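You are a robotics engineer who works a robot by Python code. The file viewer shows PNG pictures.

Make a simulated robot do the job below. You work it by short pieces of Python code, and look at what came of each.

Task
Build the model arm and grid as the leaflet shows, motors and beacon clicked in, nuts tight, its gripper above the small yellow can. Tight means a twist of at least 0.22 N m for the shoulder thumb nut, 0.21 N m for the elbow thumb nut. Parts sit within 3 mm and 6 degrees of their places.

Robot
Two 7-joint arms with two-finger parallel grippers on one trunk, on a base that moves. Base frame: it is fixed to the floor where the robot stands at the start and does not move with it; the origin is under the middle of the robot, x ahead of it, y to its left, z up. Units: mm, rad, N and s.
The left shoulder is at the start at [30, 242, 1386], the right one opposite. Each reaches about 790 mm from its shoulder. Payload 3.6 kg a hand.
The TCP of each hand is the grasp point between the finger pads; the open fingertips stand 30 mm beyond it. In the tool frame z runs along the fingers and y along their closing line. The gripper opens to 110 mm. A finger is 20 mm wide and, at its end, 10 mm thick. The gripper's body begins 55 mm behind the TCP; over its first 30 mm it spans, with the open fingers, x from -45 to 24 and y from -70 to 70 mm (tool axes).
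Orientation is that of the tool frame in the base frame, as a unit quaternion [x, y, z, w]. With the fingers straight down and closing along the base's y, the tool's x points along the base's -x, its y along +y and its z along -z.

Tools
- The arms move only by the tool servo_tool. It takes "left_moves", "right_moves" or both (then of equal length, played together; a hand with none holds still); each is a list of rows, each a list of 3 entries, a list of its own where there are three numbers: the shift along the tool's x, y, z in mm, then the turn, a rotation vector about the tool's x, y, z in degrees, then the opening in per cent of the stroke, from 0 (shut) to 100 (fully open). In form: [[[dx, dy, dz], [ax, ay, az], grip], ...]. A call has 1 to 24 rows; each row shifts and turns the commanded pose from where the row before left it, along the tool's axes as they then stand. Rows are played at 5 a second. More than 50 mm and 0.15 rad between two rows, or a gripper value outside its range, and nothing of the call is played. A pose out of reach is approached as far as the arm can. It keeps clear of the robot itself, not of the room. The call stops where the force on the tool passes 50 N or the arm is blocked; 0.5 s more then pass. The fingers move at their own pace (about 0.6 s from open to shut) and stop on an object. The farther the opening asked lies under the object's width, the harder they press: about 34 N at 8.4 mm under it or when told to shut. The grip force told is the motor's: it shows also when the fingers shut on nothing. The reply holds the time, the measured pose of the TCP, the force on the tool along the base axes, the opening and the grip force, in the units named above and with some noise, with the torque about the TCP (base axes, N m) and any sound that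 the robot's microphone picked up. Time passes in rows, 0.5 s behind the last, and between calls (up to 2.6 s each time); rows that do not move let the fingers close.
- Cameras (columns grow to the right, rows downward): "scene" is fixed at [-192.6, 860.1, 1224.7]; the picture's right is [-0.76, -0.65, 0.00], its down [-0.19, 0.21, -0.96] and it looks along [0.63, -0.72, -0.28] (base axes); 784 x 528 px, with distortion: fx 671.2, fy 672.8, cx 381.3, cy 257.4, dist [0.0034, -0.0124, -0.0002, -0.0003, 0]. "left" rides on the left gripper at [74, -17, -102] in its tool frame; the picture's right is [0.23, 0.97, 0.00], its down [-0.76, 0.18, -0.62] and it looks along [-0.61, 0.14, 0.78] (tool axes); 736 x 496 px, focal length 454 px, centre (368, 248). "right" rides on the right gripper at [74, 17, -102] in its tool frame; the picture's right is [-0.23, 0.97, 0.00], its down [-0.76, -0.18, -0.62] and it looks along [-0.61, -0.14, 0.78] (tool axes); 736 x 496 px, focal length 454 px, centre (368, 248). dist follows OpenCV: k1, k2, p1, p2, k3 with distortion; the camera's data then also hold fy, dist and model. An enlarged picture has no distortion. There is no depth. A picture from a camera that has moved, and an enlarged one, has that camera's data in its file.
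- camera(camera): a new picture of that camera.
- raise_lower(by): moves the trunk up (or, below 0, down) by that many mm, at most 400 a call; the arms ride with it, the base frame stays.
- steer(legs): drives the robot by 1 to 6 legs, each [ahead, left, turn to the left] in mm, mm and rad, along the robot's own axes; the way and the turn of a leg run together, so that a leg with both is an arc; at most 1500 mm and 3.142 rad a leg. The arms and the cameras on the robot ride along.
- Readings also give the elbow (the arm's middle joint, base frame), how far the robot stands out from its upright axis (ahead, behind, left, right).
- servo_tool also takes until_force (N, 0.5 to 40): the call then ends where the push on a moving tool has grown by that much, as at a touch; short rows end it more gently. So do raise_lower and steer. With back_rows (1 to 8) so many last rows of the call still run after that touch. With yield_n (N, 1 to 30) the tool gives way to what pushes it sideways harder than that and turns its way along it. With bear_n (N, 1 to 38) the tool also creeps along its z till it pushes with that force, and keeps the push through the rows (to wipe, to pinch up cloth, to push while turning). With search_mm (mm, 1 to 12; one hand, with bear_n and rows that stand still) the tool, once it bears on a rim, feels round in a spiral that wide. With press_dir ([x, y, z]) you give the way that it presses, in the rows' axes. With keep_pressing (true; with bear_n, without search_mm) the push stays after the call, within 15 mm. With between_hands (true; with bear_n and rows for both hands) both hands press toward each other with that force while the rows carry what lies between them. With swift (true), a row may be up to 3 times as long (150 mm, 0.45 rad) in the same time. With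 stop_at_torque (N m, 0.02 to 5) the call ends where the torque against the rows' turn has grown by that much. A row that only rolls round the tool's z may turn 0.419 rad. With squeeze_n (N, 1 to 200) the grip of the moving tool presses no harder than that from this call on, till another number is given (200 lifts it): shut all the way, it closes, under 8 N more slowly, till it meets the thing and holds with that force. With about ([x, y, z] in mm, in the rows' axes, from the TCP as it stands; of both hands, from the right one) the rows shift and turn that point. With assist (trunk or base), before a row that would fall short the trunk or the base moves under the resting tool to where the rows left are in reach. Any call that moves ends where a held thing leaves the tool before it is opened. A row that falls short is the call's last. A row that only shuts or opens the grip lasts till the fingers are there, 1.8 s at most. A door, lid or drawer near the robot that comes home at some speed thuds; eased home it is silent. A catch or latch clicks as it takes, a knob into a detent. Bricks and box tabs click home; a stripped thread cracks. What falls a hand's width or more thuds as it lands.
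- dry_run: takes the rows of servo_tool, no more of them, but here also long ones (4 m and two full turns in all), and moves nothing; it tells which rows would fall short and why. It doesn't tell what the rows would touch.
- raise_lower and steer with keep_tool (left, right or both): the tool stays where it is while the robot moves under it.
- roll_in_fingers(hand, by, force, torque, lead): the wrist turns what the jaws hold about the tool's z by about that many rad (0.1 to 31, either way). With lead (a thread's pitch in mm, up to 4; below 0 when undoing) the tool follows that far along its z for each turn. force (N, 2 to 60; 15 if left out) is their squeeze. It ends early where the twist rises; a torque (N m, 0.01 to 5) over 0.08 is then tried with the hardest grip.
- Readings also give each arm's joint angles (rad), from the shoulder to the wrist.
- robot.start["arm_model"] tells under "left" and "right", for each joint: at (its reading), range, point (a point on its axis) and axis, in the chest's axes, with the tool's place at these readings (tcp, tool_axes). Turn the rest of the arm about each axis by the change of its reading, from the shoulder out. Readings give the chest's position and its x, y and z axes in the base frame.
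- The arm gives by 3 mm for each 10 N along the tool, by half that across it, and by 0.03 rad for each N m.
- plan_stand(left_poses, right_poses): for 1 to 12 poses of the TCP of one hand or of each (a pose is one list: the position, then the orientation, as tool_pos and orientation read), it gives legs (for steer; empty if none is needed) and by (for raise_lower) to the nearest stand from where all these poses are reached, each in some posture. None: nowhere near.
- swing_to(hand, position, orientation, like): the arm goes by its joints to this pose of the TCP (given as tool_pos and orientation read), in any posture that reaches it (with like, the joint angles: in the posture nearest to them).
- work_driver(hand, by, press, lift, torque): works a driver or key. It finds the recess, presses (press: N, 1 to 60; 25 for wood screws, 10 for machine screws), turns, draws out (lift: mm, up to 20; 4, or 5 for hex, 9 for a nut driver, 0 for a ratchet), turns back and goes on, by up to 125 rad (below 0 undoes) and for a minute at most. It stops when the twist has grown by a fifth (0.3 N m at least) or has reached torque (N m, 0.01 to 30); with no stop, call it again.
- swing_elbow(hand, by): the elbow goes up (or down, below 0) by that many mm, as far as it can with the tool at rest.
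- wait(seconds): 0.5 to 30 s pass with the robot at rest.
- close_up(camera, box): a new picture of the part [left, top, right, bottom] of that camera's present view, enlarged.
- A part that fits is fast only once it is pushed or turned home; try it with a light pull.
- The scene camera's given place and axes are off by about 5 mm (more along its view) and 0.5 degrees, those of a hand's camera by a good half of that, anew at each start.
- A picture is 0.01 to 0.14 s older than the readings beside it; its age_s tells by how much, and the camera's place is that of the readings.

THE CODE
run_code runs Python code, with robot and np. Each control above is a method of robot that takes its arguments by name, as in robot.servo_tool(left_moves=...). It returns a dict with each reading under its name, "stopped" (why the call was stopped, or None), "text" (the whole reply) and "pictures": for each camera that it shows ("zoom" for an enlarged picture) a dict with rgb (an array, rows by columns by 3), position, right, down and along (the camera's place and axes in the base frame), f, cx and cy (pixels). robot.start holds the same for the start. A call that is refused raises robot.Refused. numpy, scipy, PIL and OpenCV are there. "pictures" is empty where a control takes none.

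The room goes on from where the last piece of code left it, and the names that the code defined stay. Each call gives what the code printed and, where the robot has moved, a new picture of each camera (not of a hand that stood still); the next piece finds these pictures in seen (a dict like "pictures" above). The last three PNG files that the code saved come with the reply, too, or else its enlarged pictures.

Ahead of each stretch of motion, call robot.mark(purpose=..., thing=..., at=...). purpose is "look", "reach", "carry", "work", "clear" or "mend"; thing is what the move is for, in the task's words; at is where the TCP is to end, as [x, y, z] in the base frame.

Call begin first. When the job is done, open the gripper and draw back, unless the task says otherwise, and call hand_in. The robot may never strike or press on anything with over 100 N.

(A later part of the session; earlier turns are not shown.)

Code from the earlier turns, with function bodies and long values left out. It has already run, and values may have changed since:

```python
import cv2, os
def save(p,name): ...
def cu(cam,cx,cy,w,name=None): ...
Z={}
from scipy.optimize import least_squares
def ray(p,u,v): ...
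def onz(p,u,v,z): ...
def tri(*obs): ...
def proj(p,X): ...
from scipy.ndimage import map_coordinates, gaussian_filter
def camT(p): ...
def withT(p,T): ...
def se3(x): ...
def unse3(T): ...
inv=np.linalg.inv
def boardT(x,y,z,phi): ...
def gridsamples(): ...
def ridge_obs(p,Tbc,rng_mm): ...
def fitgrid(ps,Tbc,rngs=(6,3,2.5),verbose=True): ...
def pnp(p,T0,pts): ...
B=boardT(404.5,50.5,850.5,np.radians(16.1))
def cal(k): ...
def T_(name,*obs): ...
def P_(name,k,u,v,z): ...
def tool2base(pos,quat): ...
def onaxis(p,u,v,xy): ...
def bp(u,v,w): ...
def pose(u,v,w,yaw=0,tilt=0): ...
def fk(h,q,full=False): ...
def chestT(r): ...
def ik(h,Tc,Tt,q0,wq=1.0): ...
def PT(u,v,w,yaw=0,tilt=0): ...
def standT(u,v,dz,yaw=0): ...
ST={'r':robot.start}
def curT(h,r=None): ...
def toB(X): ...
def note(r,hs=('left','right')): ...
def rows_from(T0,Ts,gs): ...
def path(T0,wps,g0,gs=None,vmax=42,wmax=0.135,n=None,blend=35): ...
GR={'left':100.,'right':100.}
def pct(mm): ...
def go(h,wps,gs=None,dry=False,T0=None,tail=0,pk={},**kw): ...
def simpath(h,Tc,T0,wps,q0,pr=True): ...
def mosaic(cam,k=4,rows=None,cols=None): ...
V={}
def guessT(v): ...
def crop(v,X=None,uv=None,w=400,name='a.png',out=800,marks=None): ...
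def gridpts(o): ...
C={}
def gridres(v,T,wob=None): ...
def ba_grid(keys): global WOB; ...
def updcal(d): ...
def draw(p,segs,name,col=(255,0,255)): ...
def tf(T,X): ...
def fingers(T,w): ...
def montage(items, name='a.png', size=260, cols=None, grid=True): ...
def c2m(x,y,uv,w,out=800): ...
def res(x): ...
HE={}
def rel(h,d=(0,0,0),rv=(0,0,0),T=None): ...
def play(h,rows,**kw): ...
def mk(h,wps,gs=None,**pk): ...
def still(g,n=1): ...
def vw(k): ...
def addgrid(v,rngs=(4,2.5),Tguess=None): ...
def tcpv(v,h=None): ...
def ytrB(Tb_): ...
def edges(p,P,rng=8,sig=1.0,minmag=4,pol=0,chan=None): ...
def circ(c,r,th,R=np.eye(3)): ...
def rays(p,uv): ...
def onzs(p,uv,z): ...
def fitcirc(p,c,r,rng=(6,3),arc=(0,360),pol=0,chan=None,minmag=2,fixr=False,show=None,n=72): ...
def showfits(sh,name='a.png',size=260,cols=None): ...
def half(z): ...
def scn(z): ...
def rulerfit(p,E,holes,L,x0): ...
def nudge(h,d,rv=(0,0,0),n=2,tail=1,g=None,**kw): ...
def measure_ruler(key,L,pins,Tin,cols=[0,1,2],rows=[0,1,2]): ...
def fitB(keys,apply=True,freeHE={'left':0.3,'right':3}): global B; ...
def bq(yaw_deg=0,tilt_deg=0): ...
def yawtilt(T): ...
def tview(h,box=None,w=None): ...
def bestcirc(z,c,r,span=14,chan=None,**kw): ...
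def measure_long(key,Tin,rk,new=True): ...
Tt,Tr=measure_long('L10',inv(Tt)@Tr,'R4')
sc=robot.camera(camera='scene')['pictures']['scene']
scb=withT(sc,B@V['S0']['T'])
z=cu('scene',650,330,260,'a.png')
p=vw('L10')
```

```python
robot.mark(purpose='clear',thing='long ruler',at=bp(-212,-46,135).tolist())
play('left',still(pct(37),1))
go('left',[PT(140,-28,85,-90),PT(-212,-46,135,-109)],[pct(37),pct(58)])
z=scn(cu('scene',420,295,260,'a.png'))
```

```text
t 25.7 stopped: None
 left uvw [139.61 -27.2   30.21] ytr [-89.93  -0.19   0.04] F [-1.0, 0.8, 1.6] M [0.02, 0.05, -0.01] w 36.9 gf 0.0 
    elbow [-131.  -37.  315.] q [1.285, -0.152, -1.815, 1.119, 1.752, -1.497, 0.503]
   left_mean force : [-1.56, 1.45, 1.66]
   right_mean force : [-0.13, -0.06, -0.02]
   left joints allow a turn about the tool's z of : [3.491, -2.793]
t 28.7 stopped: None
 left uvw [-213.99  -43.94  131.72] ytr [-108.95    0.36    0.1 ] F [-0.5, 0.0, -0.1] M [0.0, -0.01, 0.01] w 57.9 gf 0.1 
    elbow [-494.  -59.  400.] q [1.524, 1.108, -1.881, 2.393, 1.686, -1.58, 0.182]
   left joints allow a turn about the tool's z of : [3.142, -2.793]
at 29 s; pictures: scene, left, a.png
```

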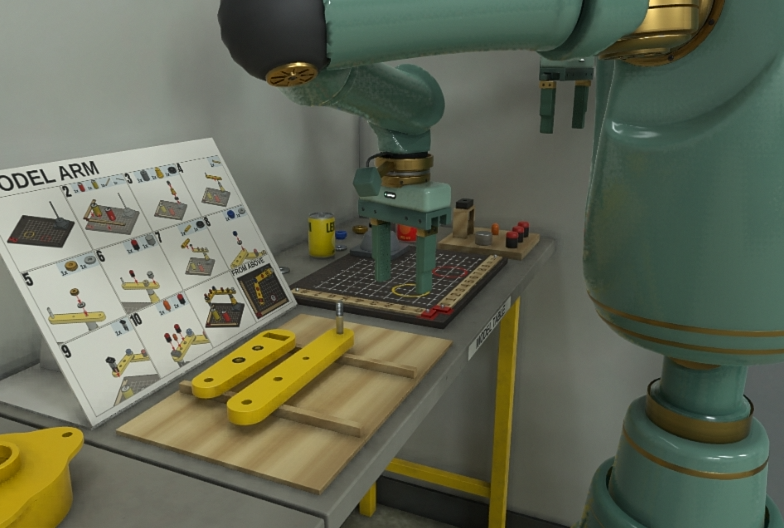

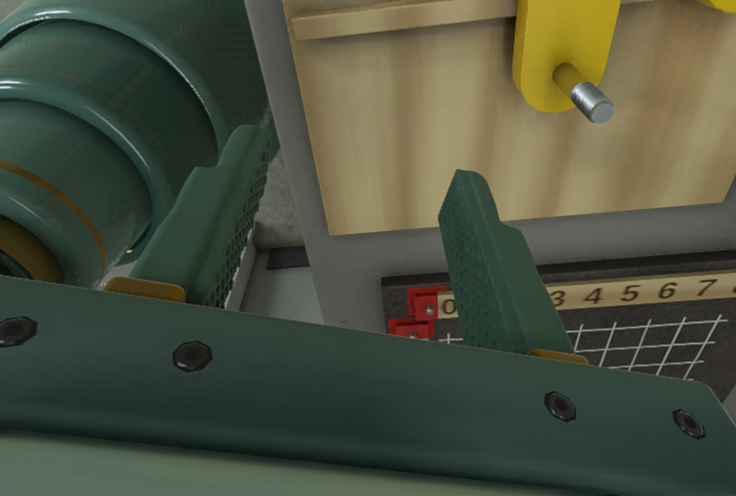

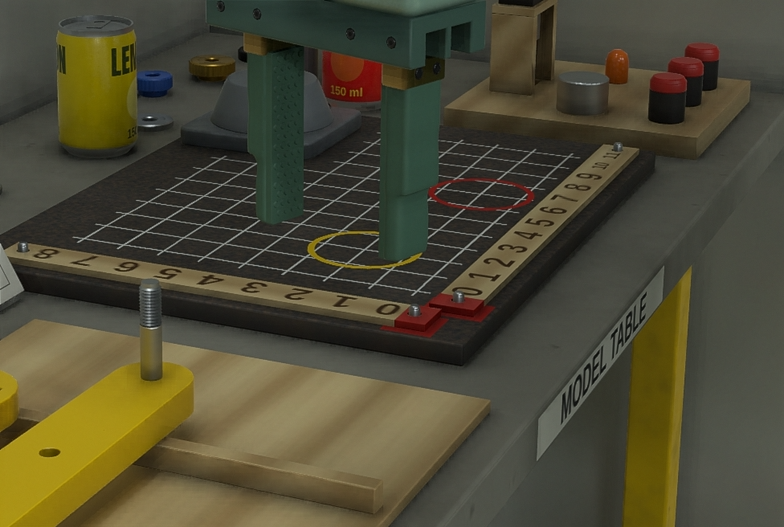

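```python
robot.mark(purpose='reach',thing='red can',at=bp(203,104,287).tolist())
r=note(robot.steer(legs=[[167,-20,0.333]]))
print(r['robot x, y, heading'],toB([*r['robot x, y, heading'][:2],0]),r['chest position'],r['stands out'])
```

```text
t 31.2 stopped: None
 left uvw [-284.29   50.34  133.19] ytr [-89.93   0.22   0.07] F [0.4, -0.6, -0.5] M [-0.01, -0.01, -0.01] w 57.9 gf 0.1 
    elbow [-542.  -54.  398.] q [1.524, 1.108, -1.881, 2.395, 1.684, -1.581, 0.185]
 right uvw [196.74 108.03 286.43] ytr [2.86 0.04 0.15] F [-1.0, -0.3, -0.4] M [0.0, -0.03, 0.0] w 110.2 gf 0.1 
    elbow [466.   6. 448.] q [1.731, 1.08, -1.485, 2.328, -2.114, 2.039, -2.567]
[163.6, 6.0, 0.327] [ -24.77 -240.85 -852.67] [192.2, 16.9, 1281.5] [392.0, 323.0, 575.0, 566.0]
at 31 s; pictures: scene, right, left
```

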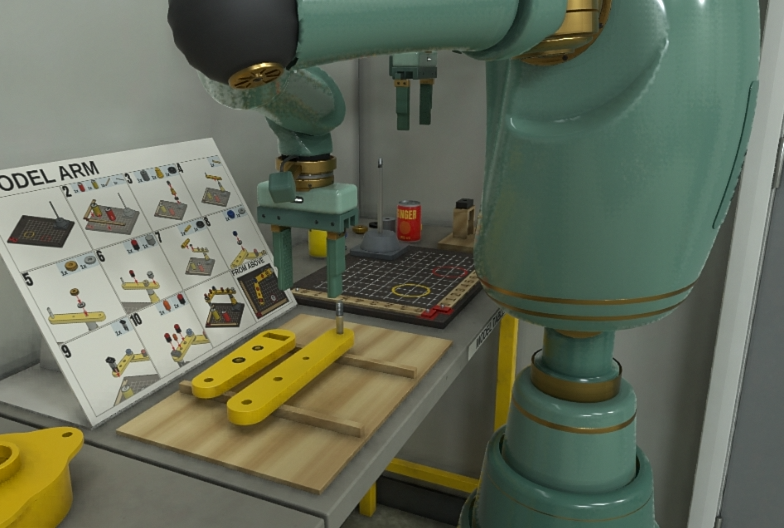

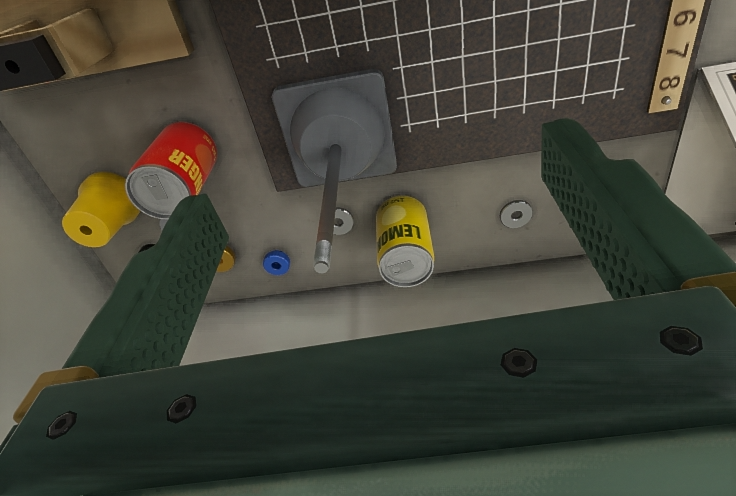

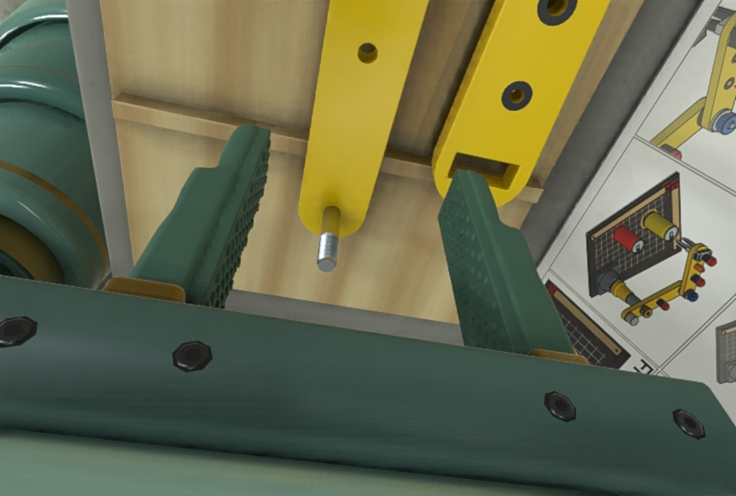

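```python
V['R5']=mosaic('right',rows=[0,1,2]); addgrid(V['R5']); Tt=tcpv(V['R5']); print(Tt[:3,3],ytrB(Tt))
V['L11']=mosaic('left',rows=[0,1,2],cols=[1,2,3]); V['L11']['T']=guessT(V['L11'])
C['a']=crop(V['R5'],uv=(1380,930),w=800,name='a.png')
C['b']=crop(V['R5'],uv=(600,780),w=900,name='b.png')
C['c']=crop(V['L11'],uv=(2600,1000),w=800,name='c.png')
```

```text
grid n 195 med 0.02 inl 1.0 vs guess [ 0.34 -1.59 -1.59 -0.01  0.    0.03]
[197.11 107.32 286.83] [ 2.88 -0.01  0.02]
at 31 s; pictures: a.png, b.png, c.png
```

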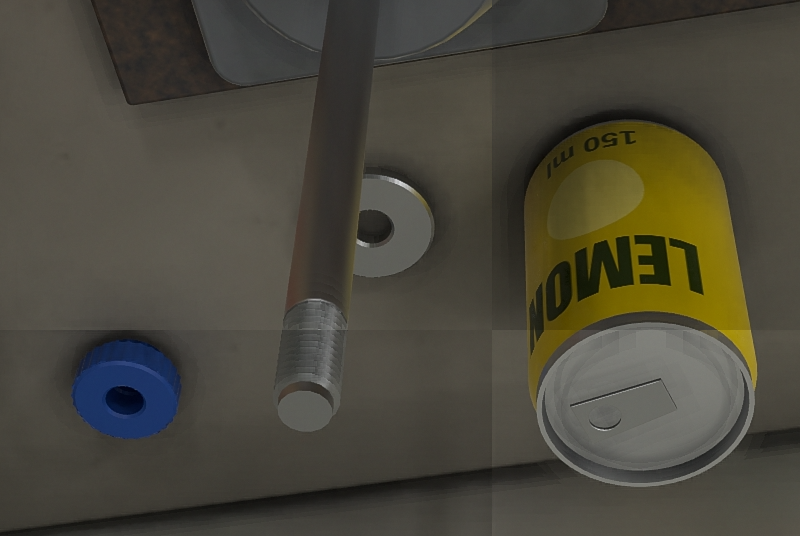

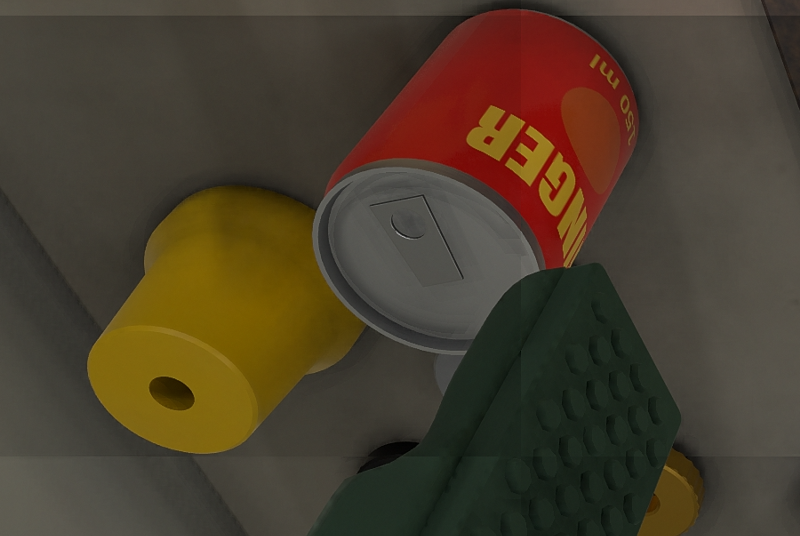

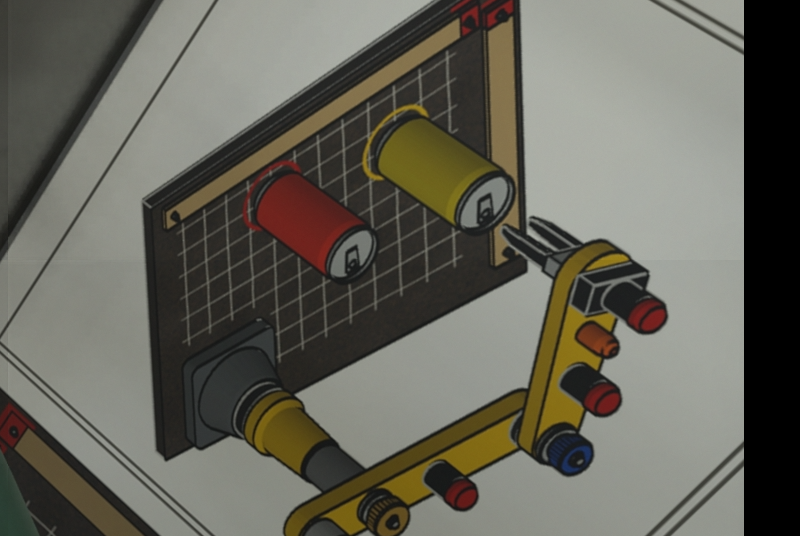

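```python
s1=scn(Z['s1']); sp=scn(Z['post']); r2=half(withT(Z['r2'],V['R0']['T'])); l1=half(withT(Z['l1'],V['L0']['T'])); p12=scn(Z['p12'])
def multicirc(ps,c,r,rngs=(5,2.5),show=None,arcs=None,fixz=False,chans=None,minmag=2,pols=None):
    c=np.array(c,float)
    for rg in rngs:
        D=[]
        for i,p in enumerate(ps):
            th=np.radians(np.linspace(*(arcs[i] if arcs and arcs[i] else (0,360)),72)); e,nn,ii=edges(p,circ(c,r,th),rg,minmag=minmag,chan=chans[i] if chans else None,pol=pols[i] if pols else 0); D.append((p,e,nn,th[ii]))
        def res(x): return np.concatenate([((np.atleast_2d(proj(p,circ([x[0],x[1],c[2] if fixz else x[2]],x[3],th)))-e)*nn).sum(1) for p,e,nn,th in D if len(e)])
        s=least_squares(res,np.r_[c,r],loss='cauchy',f_scale=.5); c=np.array([s.x[0],s.x[1],c[2] if fixz else s.x[2]]); r=s.x[3]
    if show is not None: show+= [(p,c,r,None) for p in ps]
    return c,round(r,2),round(np.median(np.abs(s.fun)),2)
sh=[]; PART={}
X,e=tri((C['a'],305,411),(sp,394,42)); print('post',X,e); print(fitcirc(C['a'],X,3.8,(4,2),show=sh)); POST=tri((C['a'],*proj(C['a'],sh[-1][1])),(sp,394,42))[0]; print(POST)
X,e=tri((C['a'],645,405),(s1,178,211)); print('ycan',X,e); print(multicirc([C['a'],s1],X,24.5,(6,3),show=sh))
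X,e=tri((C['b'],428,260),(s1,609,153),(r2,229,312)); print('rcan',X,e); print(multicirc([C['b'],s1,r2],X,24.5,(6,3),show=sh))
X,e=tri((C['a'],125,400),(s1,270,297)); print('blue',X,e); print(multicirc([C['a'],s1],X,5.2,(4,2),show=sh))
X,e=tri((C['b'],171,393),(r2,87,386)); print('sleeve',X,e); print(multicirc([C['b'],r2],X,5.5,(4,2),show=sh))
X,e=tri((C['b'],648,503),(s1,368,273)); print('brass',X,e)
X,e=tri((C['a'],372,228),(s1,266,370),(r2,501,253),(l1,76,293)); print('washA',X,e); print(multicirc([r2,l1,s1],X,5.5,(4,2),show=sh),multicirc([r2,l1],X,15.5,(4,2),show=sh,fixz=True))
X,e=tri((vw('R5'),516.5*4,214.5*4),(p12,613,108),(l1,455,313)); print('washB',X,e); print(multicirc([vw('R5'),l1,p12],X,5.5,(5,2),show=sh),multicirc([vw('R5'),l1],X,15,(5,2),show=sh,fixz=True))
showfits(sh,'a.png',size=170,cols=7)
for n,q,a,b in [('y',C['a'],(570,405),(663,379)),('r',C['b'],(424,195),(463,280))]:
    d=onz(q,*a,72)-onz(q,*b,72); print(n,d,np.degrees(np.arctan2(d[1],d[0])))
```

```text
post [242.37 197.1  190.6 ] [0.36 0.36]
(array([242.4 , 197.52, 190.6 ]), np.float64(3.969383072282336), np.float64(0.09347009900167558), 71)
[242.44 197.11 190.58]
ycan [197.88 305.81  76.63] [0.48 0.48]
(array([198.45, 305.87,  75.89]), np.float64(24.41), np.float64(0.34))
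rcan [385.57 191.82  76.09] [0.19 0.62 0.76]
(array([386.14, 192.34,  76.09]), np.float64(24.37), np.float64(0.45))
blue [345.06 342.72   3.01] [0.22 0.22]
(array([345.41, 342.68,   2.69]), np.float64(5.34), np.float64(0.27))
sleeve [488.33 232.39  48.66] [0.11 0.11]
(array([488.98, 232.94,  48.03]), np.float64(5.5), np.float64(0.12))
brass [404.84 323.25   3.89] [1.03 1.03]
washA [265.88 303.25  -7.37] [0.3  0.27 0.18 0.31]
(array([266.04, 303.34,  -7.7 ]), np.float64(5.51), np.float64(0.37)) (array([265.74, 302.92,  -7.37]), np.float64(16.82), np.float64(0.29))
washB [ 77.33 325.87  -6.57] [0.34 0.37 0.6 ]
(array([ 77.46, 327.52,  -7.89]), np.float64(5.49), np.float64(0.21)) (array([ 77.23, 326.38,  -6.57]), np.float64(16.49), np.float64(0.56))
y [22.17  4.1   0.  ] 10.479547615877804
r [ -1.39 -22.48   0.  ] -93.54449804407133
at 31 s; pictures: a.png
```

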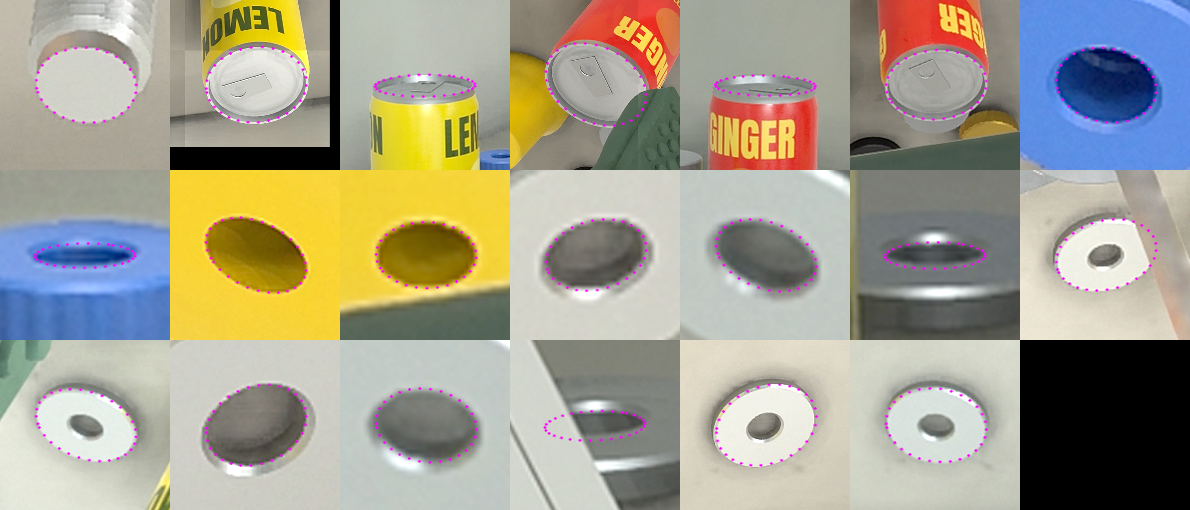

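```python
def rectify(p,O,ex,ey,W,H,s):
    g=np.mgrid[0:H,0:W]; X=O+(g[1].ravel()[:,None]/s)*ex+(g[0].ravel()[:,None]/s)*ey; uv=proj(p,X).reshape(H,W,2).astype(np.float32)
    return cv2.remap(p['rgb'],uv[...,0],uv[...,1],cv2.INTER_CUBIC)
s0=vw('S0')
def onu(p,u,v,uu): o,d=ray(p,u,v); return o+d*(uu-o[0])/d[0]
a=onu(s0,215*4,139*4,-75); b=onu(s0,297*4,306*4,-75); print(a,b); ey=(b-a)/np.linalg.norm(b-a); ex=np.array([1.,0,0]); nrm=np.cross(ex,ey)
def onpl(p,u,v): o,d=ray(p,u,v); return o+d*((a-o)@nrm)/(d@nrm)
tiles=[]
for k,u,v in [('p5',452,55),('p8',491,59),('p3',285,114),('p8',243,139),('p5',340,90),('p8',427,80),('p3',205,130),('p3',121,147)]:
    q=scn(Z[k]); X=onpl(q,u,v); tiles.append(rectify(q,X-15*ex-15*ey,ex,ey,240,240,8))
save(np.vstack([np.hstack(tiles[:4]),np.hstack(tiles[4:])]),'a.png')
EU,EV=np.array([1.,0,0]),np.array([0,-1.,0])
t=[rectify(q,np.array([c[0]-25,c[1]+25,c[2]]),EU,EV,300,300,6) for q,c in[(r2,(266,303,-7.5)),(l1,(266,303,-7.5)),(vw('R5'),(77,326,-7.5)),(l1,(77,326,-7.5))]]
save(np.hstack(t),'b.png')
t=[]
for q,c,w in[(s1,(266,303,-9),44),(p12,(77,326,-9),44),(s1,(345,343,-4),44),(s1,(405,323,-4),54),(s1,(474,315,-7),54),(s1,(424,262,10),80)]:
    o=np.array(q['position']); d=np.array(c)-o; d/=np.linalg.norm(d); rx=np.cross(d,[0,0,1.]); rx/=np.linalg.norm(rx); dn=np.cross(d,rx)
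    t.append(rectify(q,np.array(c)-rx*w/2-dn*w/3,rx,dn,330,220,330/w))
save(np.vstack([np.hstack(t[:3]),np.hstack(t[3:])]),'c.png')
print(fitcirc(l1,onz(l1,608,293,-2),24,(8,3),arc=(0,180)),fitcirc(l1,onz(l1,608,293,-2),5.5,(4,2),minmag=.5))
```

```text
[-75.   341.72 250.68] [-75.   198.32 -11.32]
(array([ -2.09, 312.52,  -2.  ]), np.float64(27.880054248269435), np.float64(0.05293450752853134), 72) (array([ -2.18, 313.08,  -2.  ]), np.float64(5.648886210911567), np.float64(0.24172950783924751), 57)
at 31 s; pictures: a.png, b.png, c.png
```

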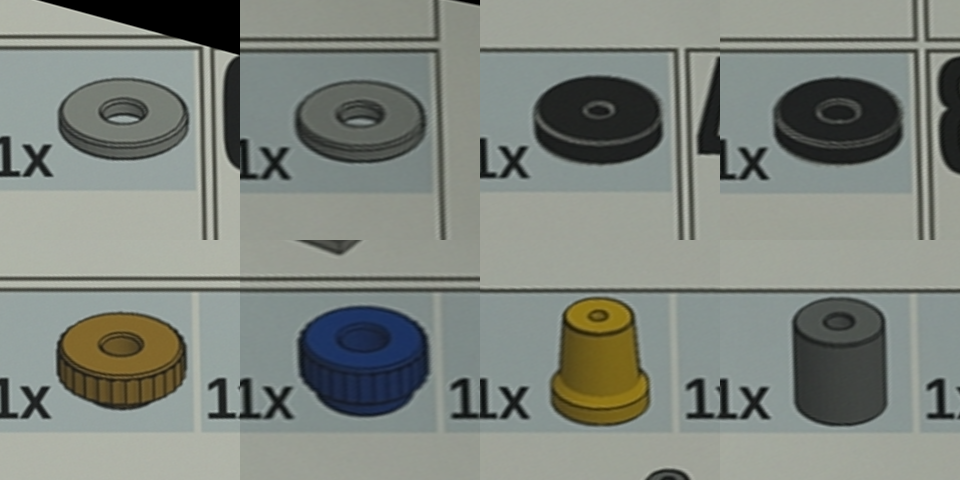

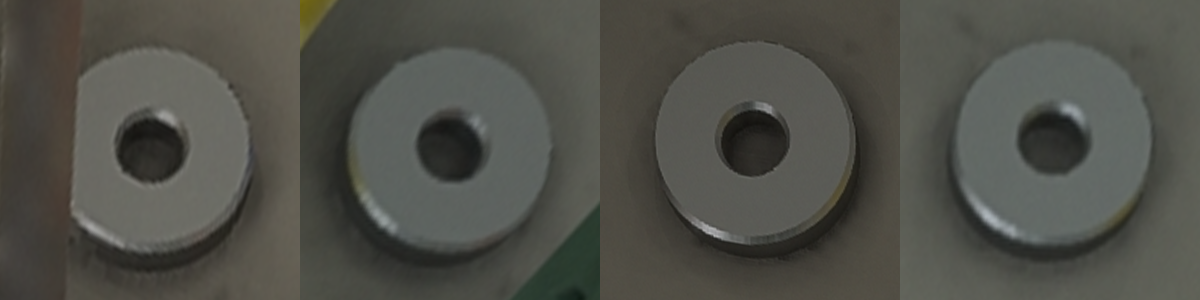

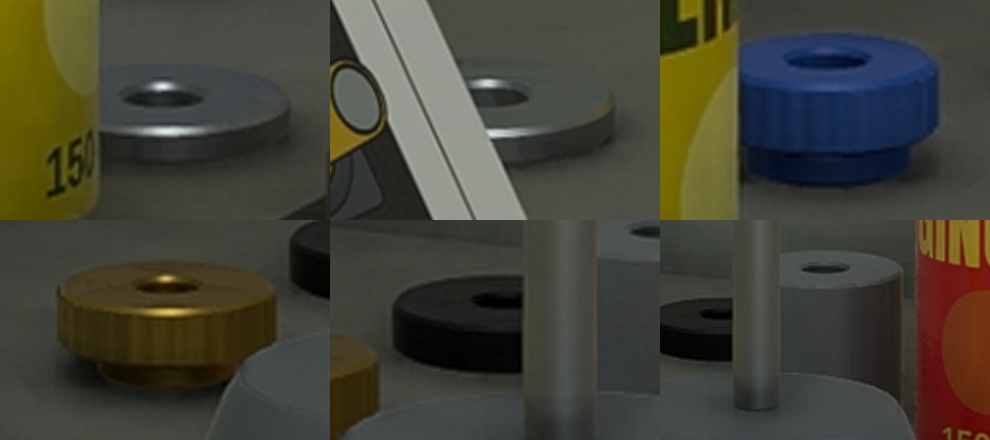

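```python
tiles=[];prof=[]
for k,u,v in [('p5',452,55),('p8',491,59)]:
    q=scn(Z[k]); X=onpl(q,u,v); im=rectify(q,X-10*ex-8*ey,ex,ey,500,400,25); tiles.append(im)
    g=im.astype(float).mean(2); col=g[:,240:262].mean(1); 
    from scipy.signal import find_peaks
    pk,_=find_peaks(-gaussian_filter(col,1.5),prominence=2); print(k,'vertical dark lines',pk)
    for yy in (185,200,215):
        row=g[yy-3:yy+4].mean(0); pk,_=find_peaks(-gaussian_filter(row,1.5),prominence=4); print('  row',yy,pk)
save(np.hstack(tiles),'a.png')
sh=[]
for nm,qs,c in [('A',[r2,l1,vw('R5'),s1],(266,303,-7.6)),('B',[vw('R5'),l1,p12],(77.3,326,-7.2))]:
    for q in qs[:-1]:
        o=np.array(q['position']); az=np.degrees(np.arctan2(c[1]-o[1],c[0]-o[0]))
        f=fitcirc(q,c,16.5,(4,2),arc=(az-85,az+85),show=sh,minmag=3); print(nm,f)
showfits(sh,'b.png',size=230,cols=5)
t=[]
for q,c,w in[(s1,(266,303,-9),40),(p12,(77.3,326,-9),40)]:
    o=np.array(q['position']); d=np.array(c)-o; d/=np.linalg.norm(d); rx=np.cross(d,[0,0,1.]); rx/=np.linalg.norm(rx); dn=np.cross(d,rx)
    im=rectify(q,np.array(c)-rx*w/2-dn*w/4,rx,dn,560,280,14); t.append(np.clip(im*1.8,0,255).astype(np.uint8)); print(np.degrees(np.arcsin(-d[2])))
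save(np.hstack(t),'c.png')
```

```text
p5 vertical dark lines [ 72  90 132 146 163 180 211 253 271 286 303 319]
  row 185 [ 64 166 192 225 297 324 351 458]
  row 200 [ 63 100 207 313 357 442 458]
  row 215 [ 65  85 123 243 407 431 454 477]
p8 vertical dark lines [ 48  81 105 141 156 171 188 220 257 280 294 310 327]
  row 185 [ 55 147 182 254 314 408 444]
  row 200 [ 56 145 191 305 402 446]
  row 215 [ 57 163 209 286 446]
A (array([266.05, 303.82,  -7.6 ]), np.float64(16.32110246542947), np.float64(0.07860393928272004), 59)
A (array([266.52, 303.85,  -7.6 ]), np.float64(16.201641482947146), np.float64(0.07264774520524217), 72)
A (array([266.33, 303.66,  -7.6 ]), np.float64(16.32241029019425), np.float64(0.08001949883611602), 41)
B (array([ 77.43, 327.71,  -7.2 ]), np.float64(16.187546668946105), np.float64(0.09261135104131869), 72)
B (array([ 77.57, 327.81,  -7.2 ]), np.float64(16.041456003220986), np.float64(0.09435498209009117), 72)
15.45754791629417
17.24170335649355
at 31 s; pictures: a.png, b.png, c.png
```

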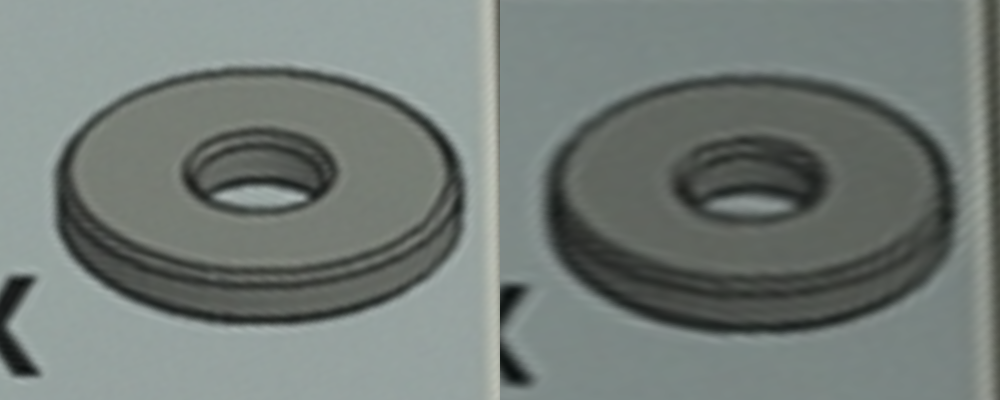

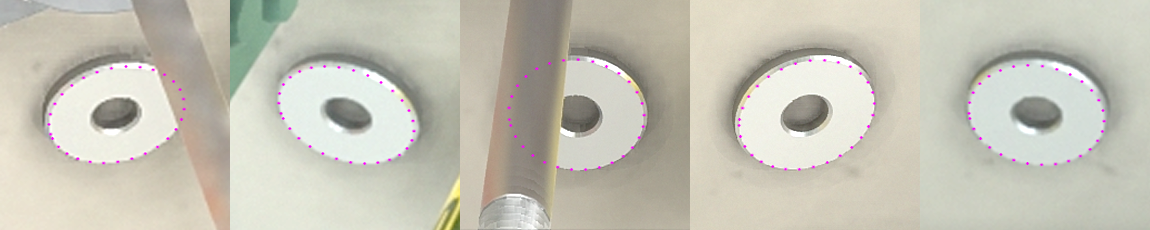

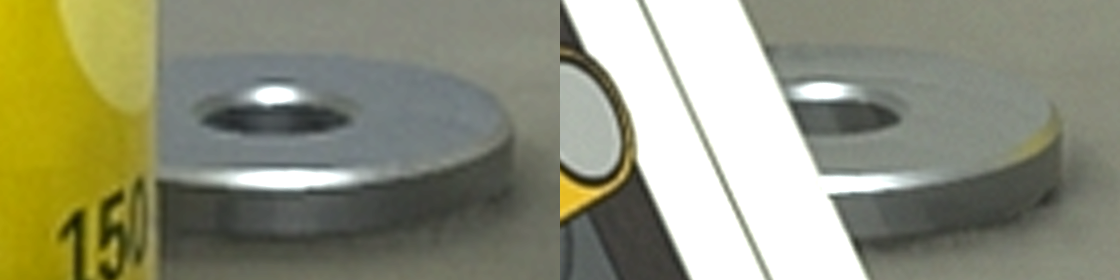

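```python
fitB([k for k in V if 'O' in V[k] and k[0]!='S'])
RC=np.array([386.1,192.3,76.]); YC=np.array([198.4,305.9,76.])
W=[PT(340,170,255,0),PT(RC[0],RC[1],200,0),PT(RC[0],RC[1],140,0)]
simpath('right',chestT(ST['r']),curT('right'),W+[PT(RC[0],RC[1],65,0)],ST['r']['right_joint angles'])
r=go('right',W+[PT(RC[0],RC[1],65,0)],dry=True)
robot.mark(purpose='reach',thing='red can',at=bp(RC[0],RC[1],65).tolist())
go('right',W,[pct(90),pct(76),pct(76)])
```

```text
dB [-0.31  0.06  0.19  0.01  0.01 -0.08] scale -0.0016 dHE [ 0.17  0.08  0.07 -0.02 -0.04  0.06] [ 0.69 -1.09 -0.67 -0.03 -0.08  0.08] rms 0.68
right end q [ 1.91  1.09 -2.53  1.68 -1.77  0.98 -2.85] max err 3.3 elbow [475.  -6. 446.] max elbow u 504 max|q7| 2.97
11 rows; every row is in reach
t 33.5 stopped: None
 right uvw [388.24 193.84 138.57] ytr [-0.2  -0.37 -0.26] F [-0.3, 0.3, 0.5] M [0.02, -0.03, 0.01] w 75.9 gf 0.0 
    elbow [499. -43. 452.] q [1.984, 1.25, -2.316, 1.782, -1.934, 1.349, -2.979]
   right joints allow a turn about the tool's z of : [5.934, 0.0]
at 33 s; pictures: scene, right
```

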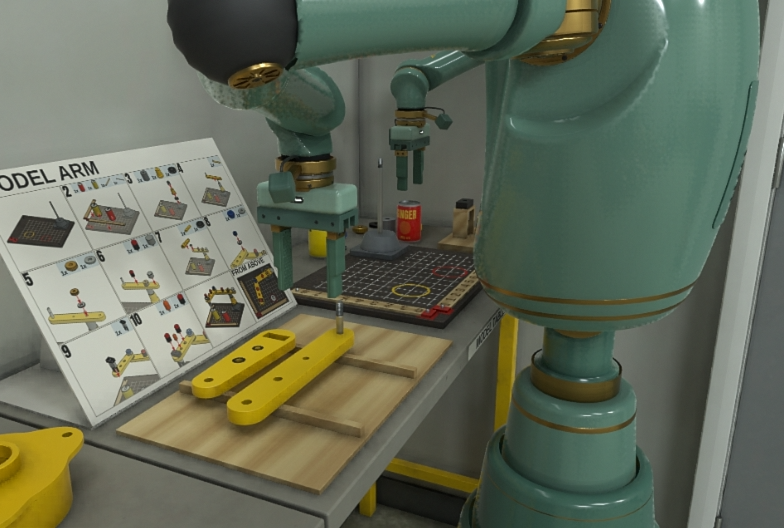

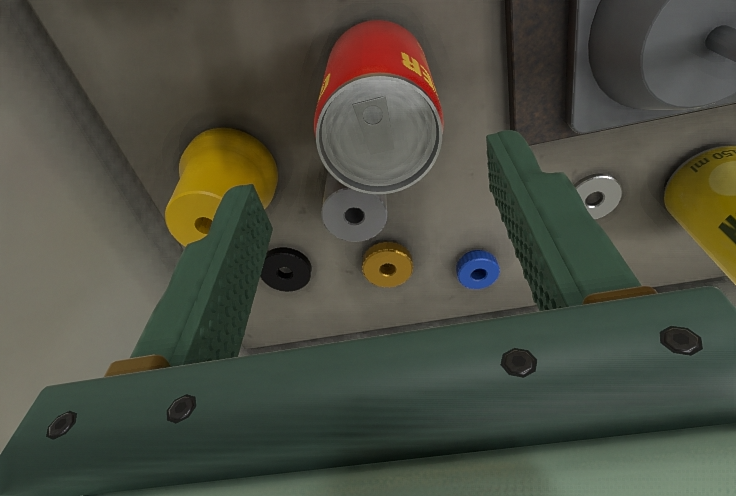

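```python
V['R6']=mosaic('right',rows=[0,1,2]); v=V['R6']; v['T']=guessT(v)
def cam_from_circles(v,circles,rngs=(12,4,2.5),prior=(1.0,0.002),show=None):
    T0=v['T'].copy(); T=T0.copy()
    for rg in rngs:
        D=[]
        for c,r,arc in circles:
            th=np.radians(np.linspace(*arc,48)); e,nn,ii=edges(withT(v,T),circ(c,r,th),rg,minmag=2); D.append((circ(c,r,th[ii]),e,nn))
        def res(x):
            q=withT(v,T0@se3(x)); return np.r_[np.concatenate([((np.atleast_2d(proj(q,P))-e)*nn).sum(1)*0.25 for P,e,nn in D if len(e)]),x[:3]/prior[0],x[3:]/prior[1]]
        s=least_squares(res,unse3(inv(T0)@T),loss='soft_l1',f_scale=.3); T=T0@se3(s.x)
    v['T']=T; print('cam fix',s.x*np.r_[1,1,1,57.3,57.3,57.3],'med',np.median(np.abs(s.fun[:-6])*4).round(2))
    if show is not None: show+=[(withT(v,T),np.array(c),r,None) for c,r,_ in circles]
sh=[]
cam_from_circles(v,[(RC,24.4,(0,180)),((266.3,303.7,-7.6),16.3,(20,200)),((345.4,342.7,2.7),5.35,(0,360)),((489,232.9,48),5.5,(-100,60))],show=sh)
q=vw('R6'); print(tcpv(v)[:3,3])
for n,(u_,v_),(a,b),r_ in [('spacer',(354,215),(501,233),5.5),('brass',(387,269),(368,273),5.3),('disc2',(286,272),(446,257),5.5)]:
    X,e=tri((q,u_*4,v_*4),(s1,a,b)); f=multicirc([q,s1],X,r_,(5,2),show=sh,minmag=1); PART[n]=f[0]; print(n,X,e,f)
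for n,r_ in[('spacer',19),('brass',18),('disc2',18)]: print(n,fitcirc(q,PART[n],r_,(12,4),arc=(10,170),show=sh,minmag=2))
print('blue',fitcirc(q,(345.4,342.7,3),14,(12,4),arc=(10,170),show=sh))
showfits(sh,'a.png',size=170,cols=7)
pts=[(V['R5'],(205*4,194*4)),(V['R5'],(228*4,238*4)),(V['R5'],(542*4,123*4)),(V['R5'],(542*4,180*4)),(V['R6'],(253*4,184*4)),(V['R6'],(272*4,229*4)),(V['R6'],(487*4,135*4)),(V['R6'],(490*4,190*4))]
montage([(a,b,100) for a,b in pts],'b.png',size=250)
```

```text
cam fix [ 0.  0. -0. -0.  0.  0.] med 0.97
[387.56 192.73 138.36]
spacer [412.24 256.41  27.74] [0.34 0.34] (array([412.15, 255.94,  28.4 ]), np.float64(5.49), np.float64(0.1))
brass [405.87 322.31   2.91] [0.51 0.51] (array([405.5 , 321.66,   3.  ]), np.float64(5.33), np.float64(0.17))
disc2 [478.95 315.45  -4.43] [0.71 0.71] (array([479.13, 314.48,  -3.26]), np.float64(5.68), np.float64(0.39))
spacer (array([411.99, 256.32,  28.4 ]), np.float64(18.390584629527844), np.float64(0.3178568814470959), 72)
brass (array([405.68, 322.66,   3.  ]), np.float64(16.457900262316507), np.float64(0.4149135514671005), 68)
disc2 (array([479.58, 314.1 ,  -3.26]), np.float64(18.729988039849218), np.float64(0.14656902163108876), 72)
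blue (array([344.13, 340.42,   3.  ]), np.float64(14.526503537704095), np.float64(0.3575662501932608), 72)
at 33 s; pictures: a.png, b.png
```

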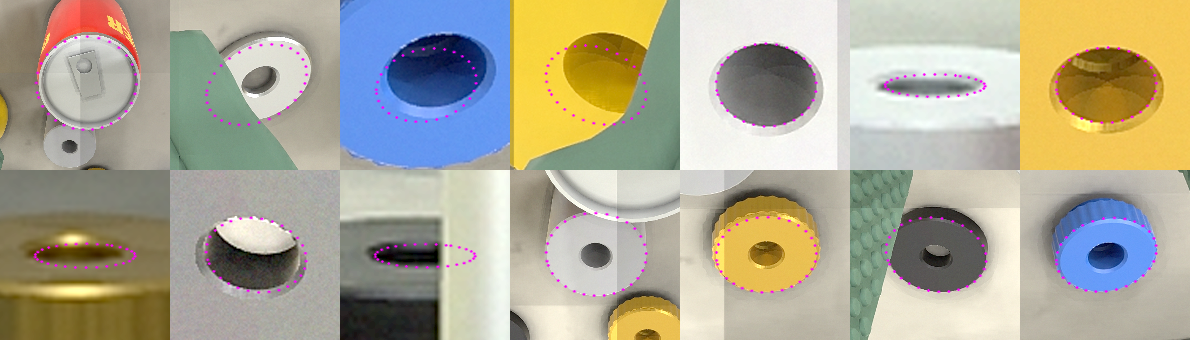

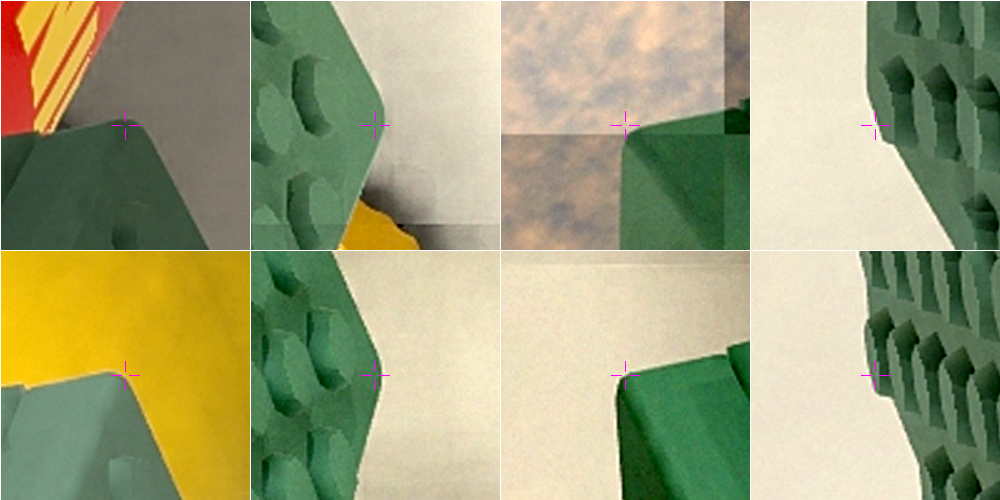

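```python
obs=[((10,-1,110.1),(824.8,772.4)),((-10,-1,110.1),(917.2,948.8)),((10,1,110.1),(2167.2,494.4)),((10,-1,75.9),(1011.2,733.6)),((-10,-1,75.9),(1092.4,913.2)),((10,1,75.9),(1944.4,540.4))]
T0=HE['right'].copy()
def res(x):
    T=T0@se3(np.r_[0,0,0,x[3:6]]); T[:3,3]+=x[:3]
    X=np.array([[np.sign(a)*(10-x[7]),s*(w/2+x[6]),30-x[7]] for (a,s,w),_ in obs])
    return np.r_[(proj(withT(V['R5'],T),X)-np.array([o[1] for o in obs])).ravel()/2,x[:3]/2,x[3:6]/0.002,(x[7]-.29)/.1,(x[6]-.95)/.1]
s=least_squares(res,np.zeros(8)); print(s.x*np.r_[1,1,1,57.3,57.3,57.3,1,1],res(s.x))
T=T0@se3(np.r_[0,0,0,s.x[3:6]]); T[:3,3]+=s.x[:3]; HE['right']=T; print(T0[:3,3],T[:3,3])
fitB([k for k in V if 'O' in V[k] and k[0]!='S'],freeHE={'left':.2,'right':.2})
def cam_from_circles(v,circles,rngs=(14,5,2.5),prior=(1.0,0.002),show=None):
    T0=v['T'].copy(); T=T0.copy()
    for rg in rngs:
        D=[]
        for c,r,arc in circles:
            th=np.radians(np.linspace(*arc,48)); e,nn,ii=edges(withT(v,T),circ(c,r,th),rg,minmag=2); D.append((circ(c,r,th[ii]),e,nn))
        def res(x):
            q=withT(v,T@se3(x)); y=unse3(inv(T0)@T@se3(x)); return np.r_[np.concatenate([((np.atleast_2d(proj(q,P))-e)*nn).sum(1)*0.25 for P,e,nn in D if len(e)]),y[:3]/prior[0],y[3:]/prior[1]]
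        s=least_squares(res,np.zeros(6),loss='soft_l1',f_scale=.3,x_scale=[1,1,1,.003,.003,.003]); T=T@se3(s.x)
    v['T']=T; print('cam fix',unse3(inv(T0)@T)*np.r_[1,1,1,57.3,57.3,57.3],'med',np.median(np.abs(s.fun[:-6])*4).round(2))
    if show is not None: show+=[(withT(v,T),np.array(c),r,None) for c,r,_ in circles]
sh=[]; v['T']=guessT(v)
cam_from_circles(v,[(RC,24.4,(0,180)),((266.3,303.7,-7.6),16.3,(110,270)),((345.4,342.7,2.7),5.35,(0,360)),((489,232.9,48),5.5,(-100,60))],show=sh)
q=vw('R6'); print(tcpv(v)[:3,3])
for n,(u_,v_),(a,b),r_ in [('spacer',(354,215),(501,233),5.5),('brass',(387,269),(368,273),5.3),('disc2',(286,272),(446,257),5.5)]:
    X,e=tri((q,u_*4,v_*4),(s1,a,b)); f=multicirc([q,s1],X,r_,(5,2),show=sh,minmag=1); PART[n]=f[0]; print(n,X,e,f)
for n,r_ in[('spacer',19),('brass',17.5),('disc2',18.5)]: print(n,fitcirc(q,PART[n],r_,(12,4),arc=(10,170),show=sh,minmag=2))
print('blue',fitcirc(q,(345.4,342.7,3),14,(12,4),arc=(10,170),show=sh))
showfits(sh,'a.png',size=170,cols=7)
```

```text
[ 0.15 -0.11 -0.49 -0.    0.01 -0.04  0.96  0.3 ] [-0.17  0.14  0.07 -0.48  0.3  -0.29  0.23  0.11  0.04  0.56 -0.45 -0.01  0.07 -0.05 -0.25 -0.04  0.11 -0.32  0.12  0.1 ]
[  77.89   16.81 -103.01] [  78.04   16.7  -103.5 ]
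dB [-0.    0.05 -0.02 -0.   -0.   -0.03] scale -0.0008 dHE [ 0.05  0.08 -0.02 -0.   -0.02  0.02] [ 0.   -0.04  0.05  0.01 -0.03  0.06] rms 0.68
cam fix [ 0.51 -0.6  -1.08 -0.37 -0.36 -0.09] med 0.42
[387.69 192.32 139.34]
spacer [414.   257.46  27.43] [0.05 0.05] (array([413.9 , 257.47,  27.88]), np.float64(5.56), np.float64(0.15))
brass [407.93 323.8    2.65] [0.03 0.03] (array([407.51, 323.86,   2.73]), np.float64(5.4), np.float64(0.23))
disc2 [482.07 317.38  -5.01] [0.2 0.2] (array([482.65, 316.96,  -4.15]), np.float64(5.65), np.float64(0.3))
spacer (array([413.81, 257.93,  27.88]), np.float64(18.6019993769357), np.float64(0.39233058977459034), 72)
brass (array([407.35, 324.43,   2.73]), np.float64(17.206458109196006), np.float64(0.712745100161679), 65)
disc2 (array([482.96, 316.91,  -4.15]), np.float64(19.092045294790896), np.float64(0.19608437240754484), 72)
blue (array([345.67, 342.48,   3.  ]), np.float64(14.606947123157747), np.float64(0.3950258219471286), 72)
at 33 s; pictures: a.png
```

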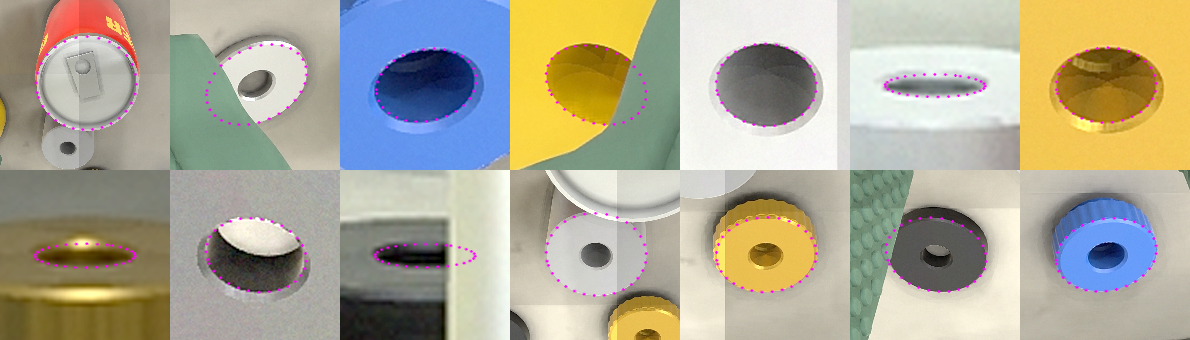

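```python
PART.update(blue=np.array([345.4,342.7,3.]),sleeve=np.array([489,232.9,48.]),disc=np.array([-2.1,312.7,-2.]),washA=np.array([266.3,303.7,-7.6]),washB=np.array([77.5,327.7,-7.6]))
def vT(v): return B@tcpv(v)
def goV(h,T0,wps,gs=None,extra=[],pk={},**kw):
    Ts,g=path(T0,wps,GR[h],gs,**pk); return play(h,rows_from(T0,Ts,g)+extra,**kw)
goV('right',vT(V['R6']),[PT(RC[0],RC[1],105,-12),PT(RC[0],RC[1],66,-15)],extra=still(pct(47.5),3),pk=dict(vmax=28,blend=15))
q=tview('right',(368,200,400)); sh=[]; print(bestcirc(q,(0,0,-10),24.4,span=20,show=sh)); draw(q,[circ(sh[0][1],sh[0][2],np.linspace(0,6.3,50))],'a.png')
```

```text
t 35.7 stopped: None
 right uvw [385.61 192.82  66.77] ytr [-14.65  -0.33   0.61] F [-0.5, -0.6, -0.7] M [0.0, 0.0, 0.03] w 51.0 gf 13.2 
    elbow [487. -28. 418.] q [1.696, 1.189, -2.213, 1.676, -1.916, 1.141, -2.656]
   left_mean force : [0.1, -0.3, -0.09]
   right_mean force : [-0.22, 0.22, 0.44]
   right joints allow a turn about the tool's z of : [5.76, -0.349]
(array([ -0.39,   0.05, -10.  ]), np.float64(24.408196947262713), np.float64(0.28335269636222343), 49)
at 36 s; pictures: scene, right, a.png
```

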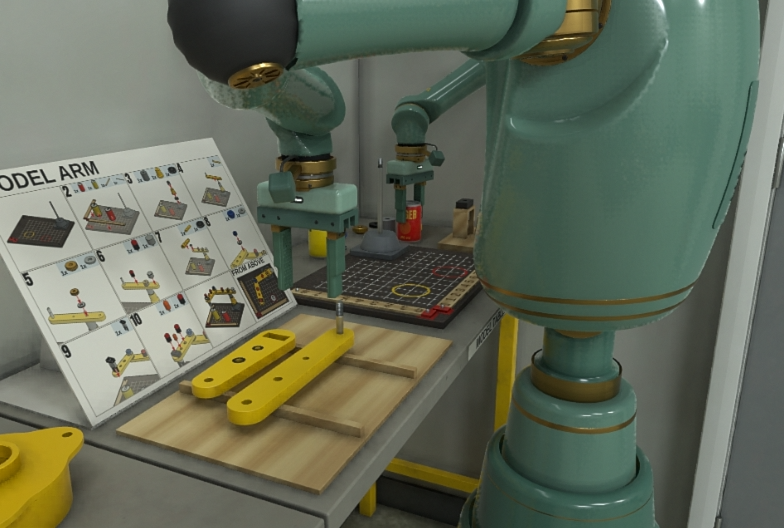

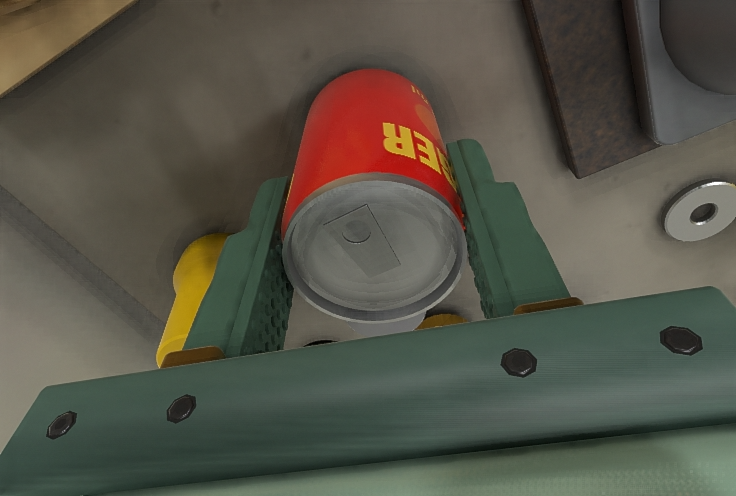

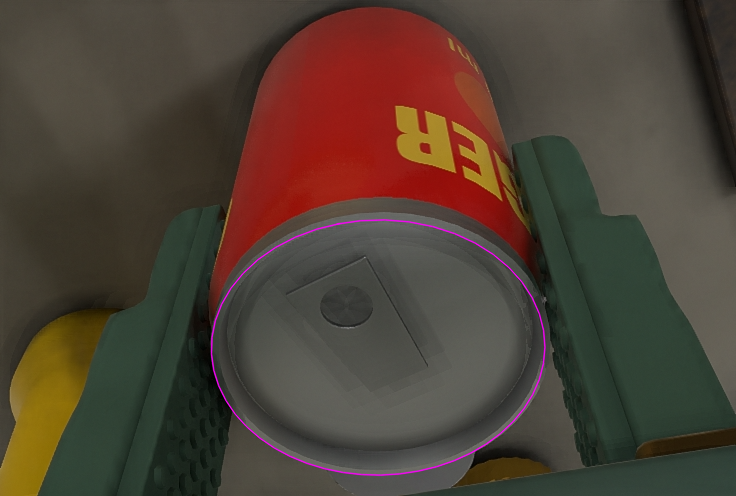

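```python
RING={}
for n,c,ks in [('red',(177.8,25.4,0),['R0','L1','S0']),('yel',(50.8,50.8,0),['R0','L1','S0'])]:
    for r_ in (29.5,32.5):
        f=multicirc([vw(k) for k in ks],c,r_,(4,2.5),fixz=True,chans=[[1,0,-1]]*3); print(n,f)
    RING[n]=f[0]
d=onz(q,365,257,-6)-onz(q,428,366,-6); atab=np.degrees(np.arctan2(d[1],d[0])); print('tab in tool',atab)
# tool x at yaw y points at board angle y-90; tool angle a (about down axis) -> board angle y-90-a
print('now',-14.65-90-atab); yaw=90+90+atab-360; print('yaw',yaw)
```

```text
red (array([177.9 ,  25.52,   0.  ]), np.float64(28.48), np.float64(0.47))
red (array([177.95,  25.51,   0.  ]), np.float64(32.37), np.float64(0.28))
yel (array([50.83, 50.85,  0.  ]), np.float64(28.5), np.float64(0.37))
yel (array([50.92, 50.87,  0.  ]), np.float64(32.37), np.float64(0.27))
tab in tool -12.739732337395244
now -91.91026766260477
yaw -192.73973233739525
at 36 s; pictures: none, as the robot has not moved
```

```python
def upright(h,Tt=None):
    """rotation of a level frame (z down, x as the tool's) in the tool frame, at the grasp"""
    Tt=curT(h) if Tt is None else Tt; y=yawtilt(Tt)[0]; return Tt[:3,:3].T@PT(0,0,0,y,0)[:3,:3]
def inhand(R,p): T=np.eye(4); T[:3,:3]=R; T[:3,3]=p; return T
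Tin=inhand(upright('right'),(-0.4,0.05,-10))   # frame at the can's top
def place(Tin,u,v,w,yaw,tilt=0): return PT(u,v,w,yaw,tilt)@inv(Tin)
c=RING['red']
W=[PT(RC[0],RC[1],165,-20),PT(300,90,172,-105),PT(c[0]+8,c[1]+4,150,-185),place(Tin,c[0],c[1],125,-192.7),place(Tin,c[0],c[1],88+10,-192.7)]
simpath('right',chestT(ST['r']),curT('right'),W,ST['r']['right_joint angles'])
r=go('right',W,dry=True)
if 'every row' in r['text']:
    robot.mark(purpose='carry',thing='red can',at=bp(c[0],c[1],78).tolist())
    GR['right']=pct(45); go('right',W,pk=dict(wmax=0.14))
```

```text
right end q [ 1.66  0.89 -2.28  2.46 -2.54  1.37  1.58] max err 15.1 elbow [432.  46. 410.] max elbow u 516 max|q7| 2.68
27 rows; right hand would fall short: row 11, 12, 13 (row 11: joint 4 at its end (1 is at the shoulder); short by 14.0 mm and 0.14 rad; another posture of the arm reaches the last pose; with assist the robot looks for a place from which the rows are in reach)
at 36 s; pictures: scene
```

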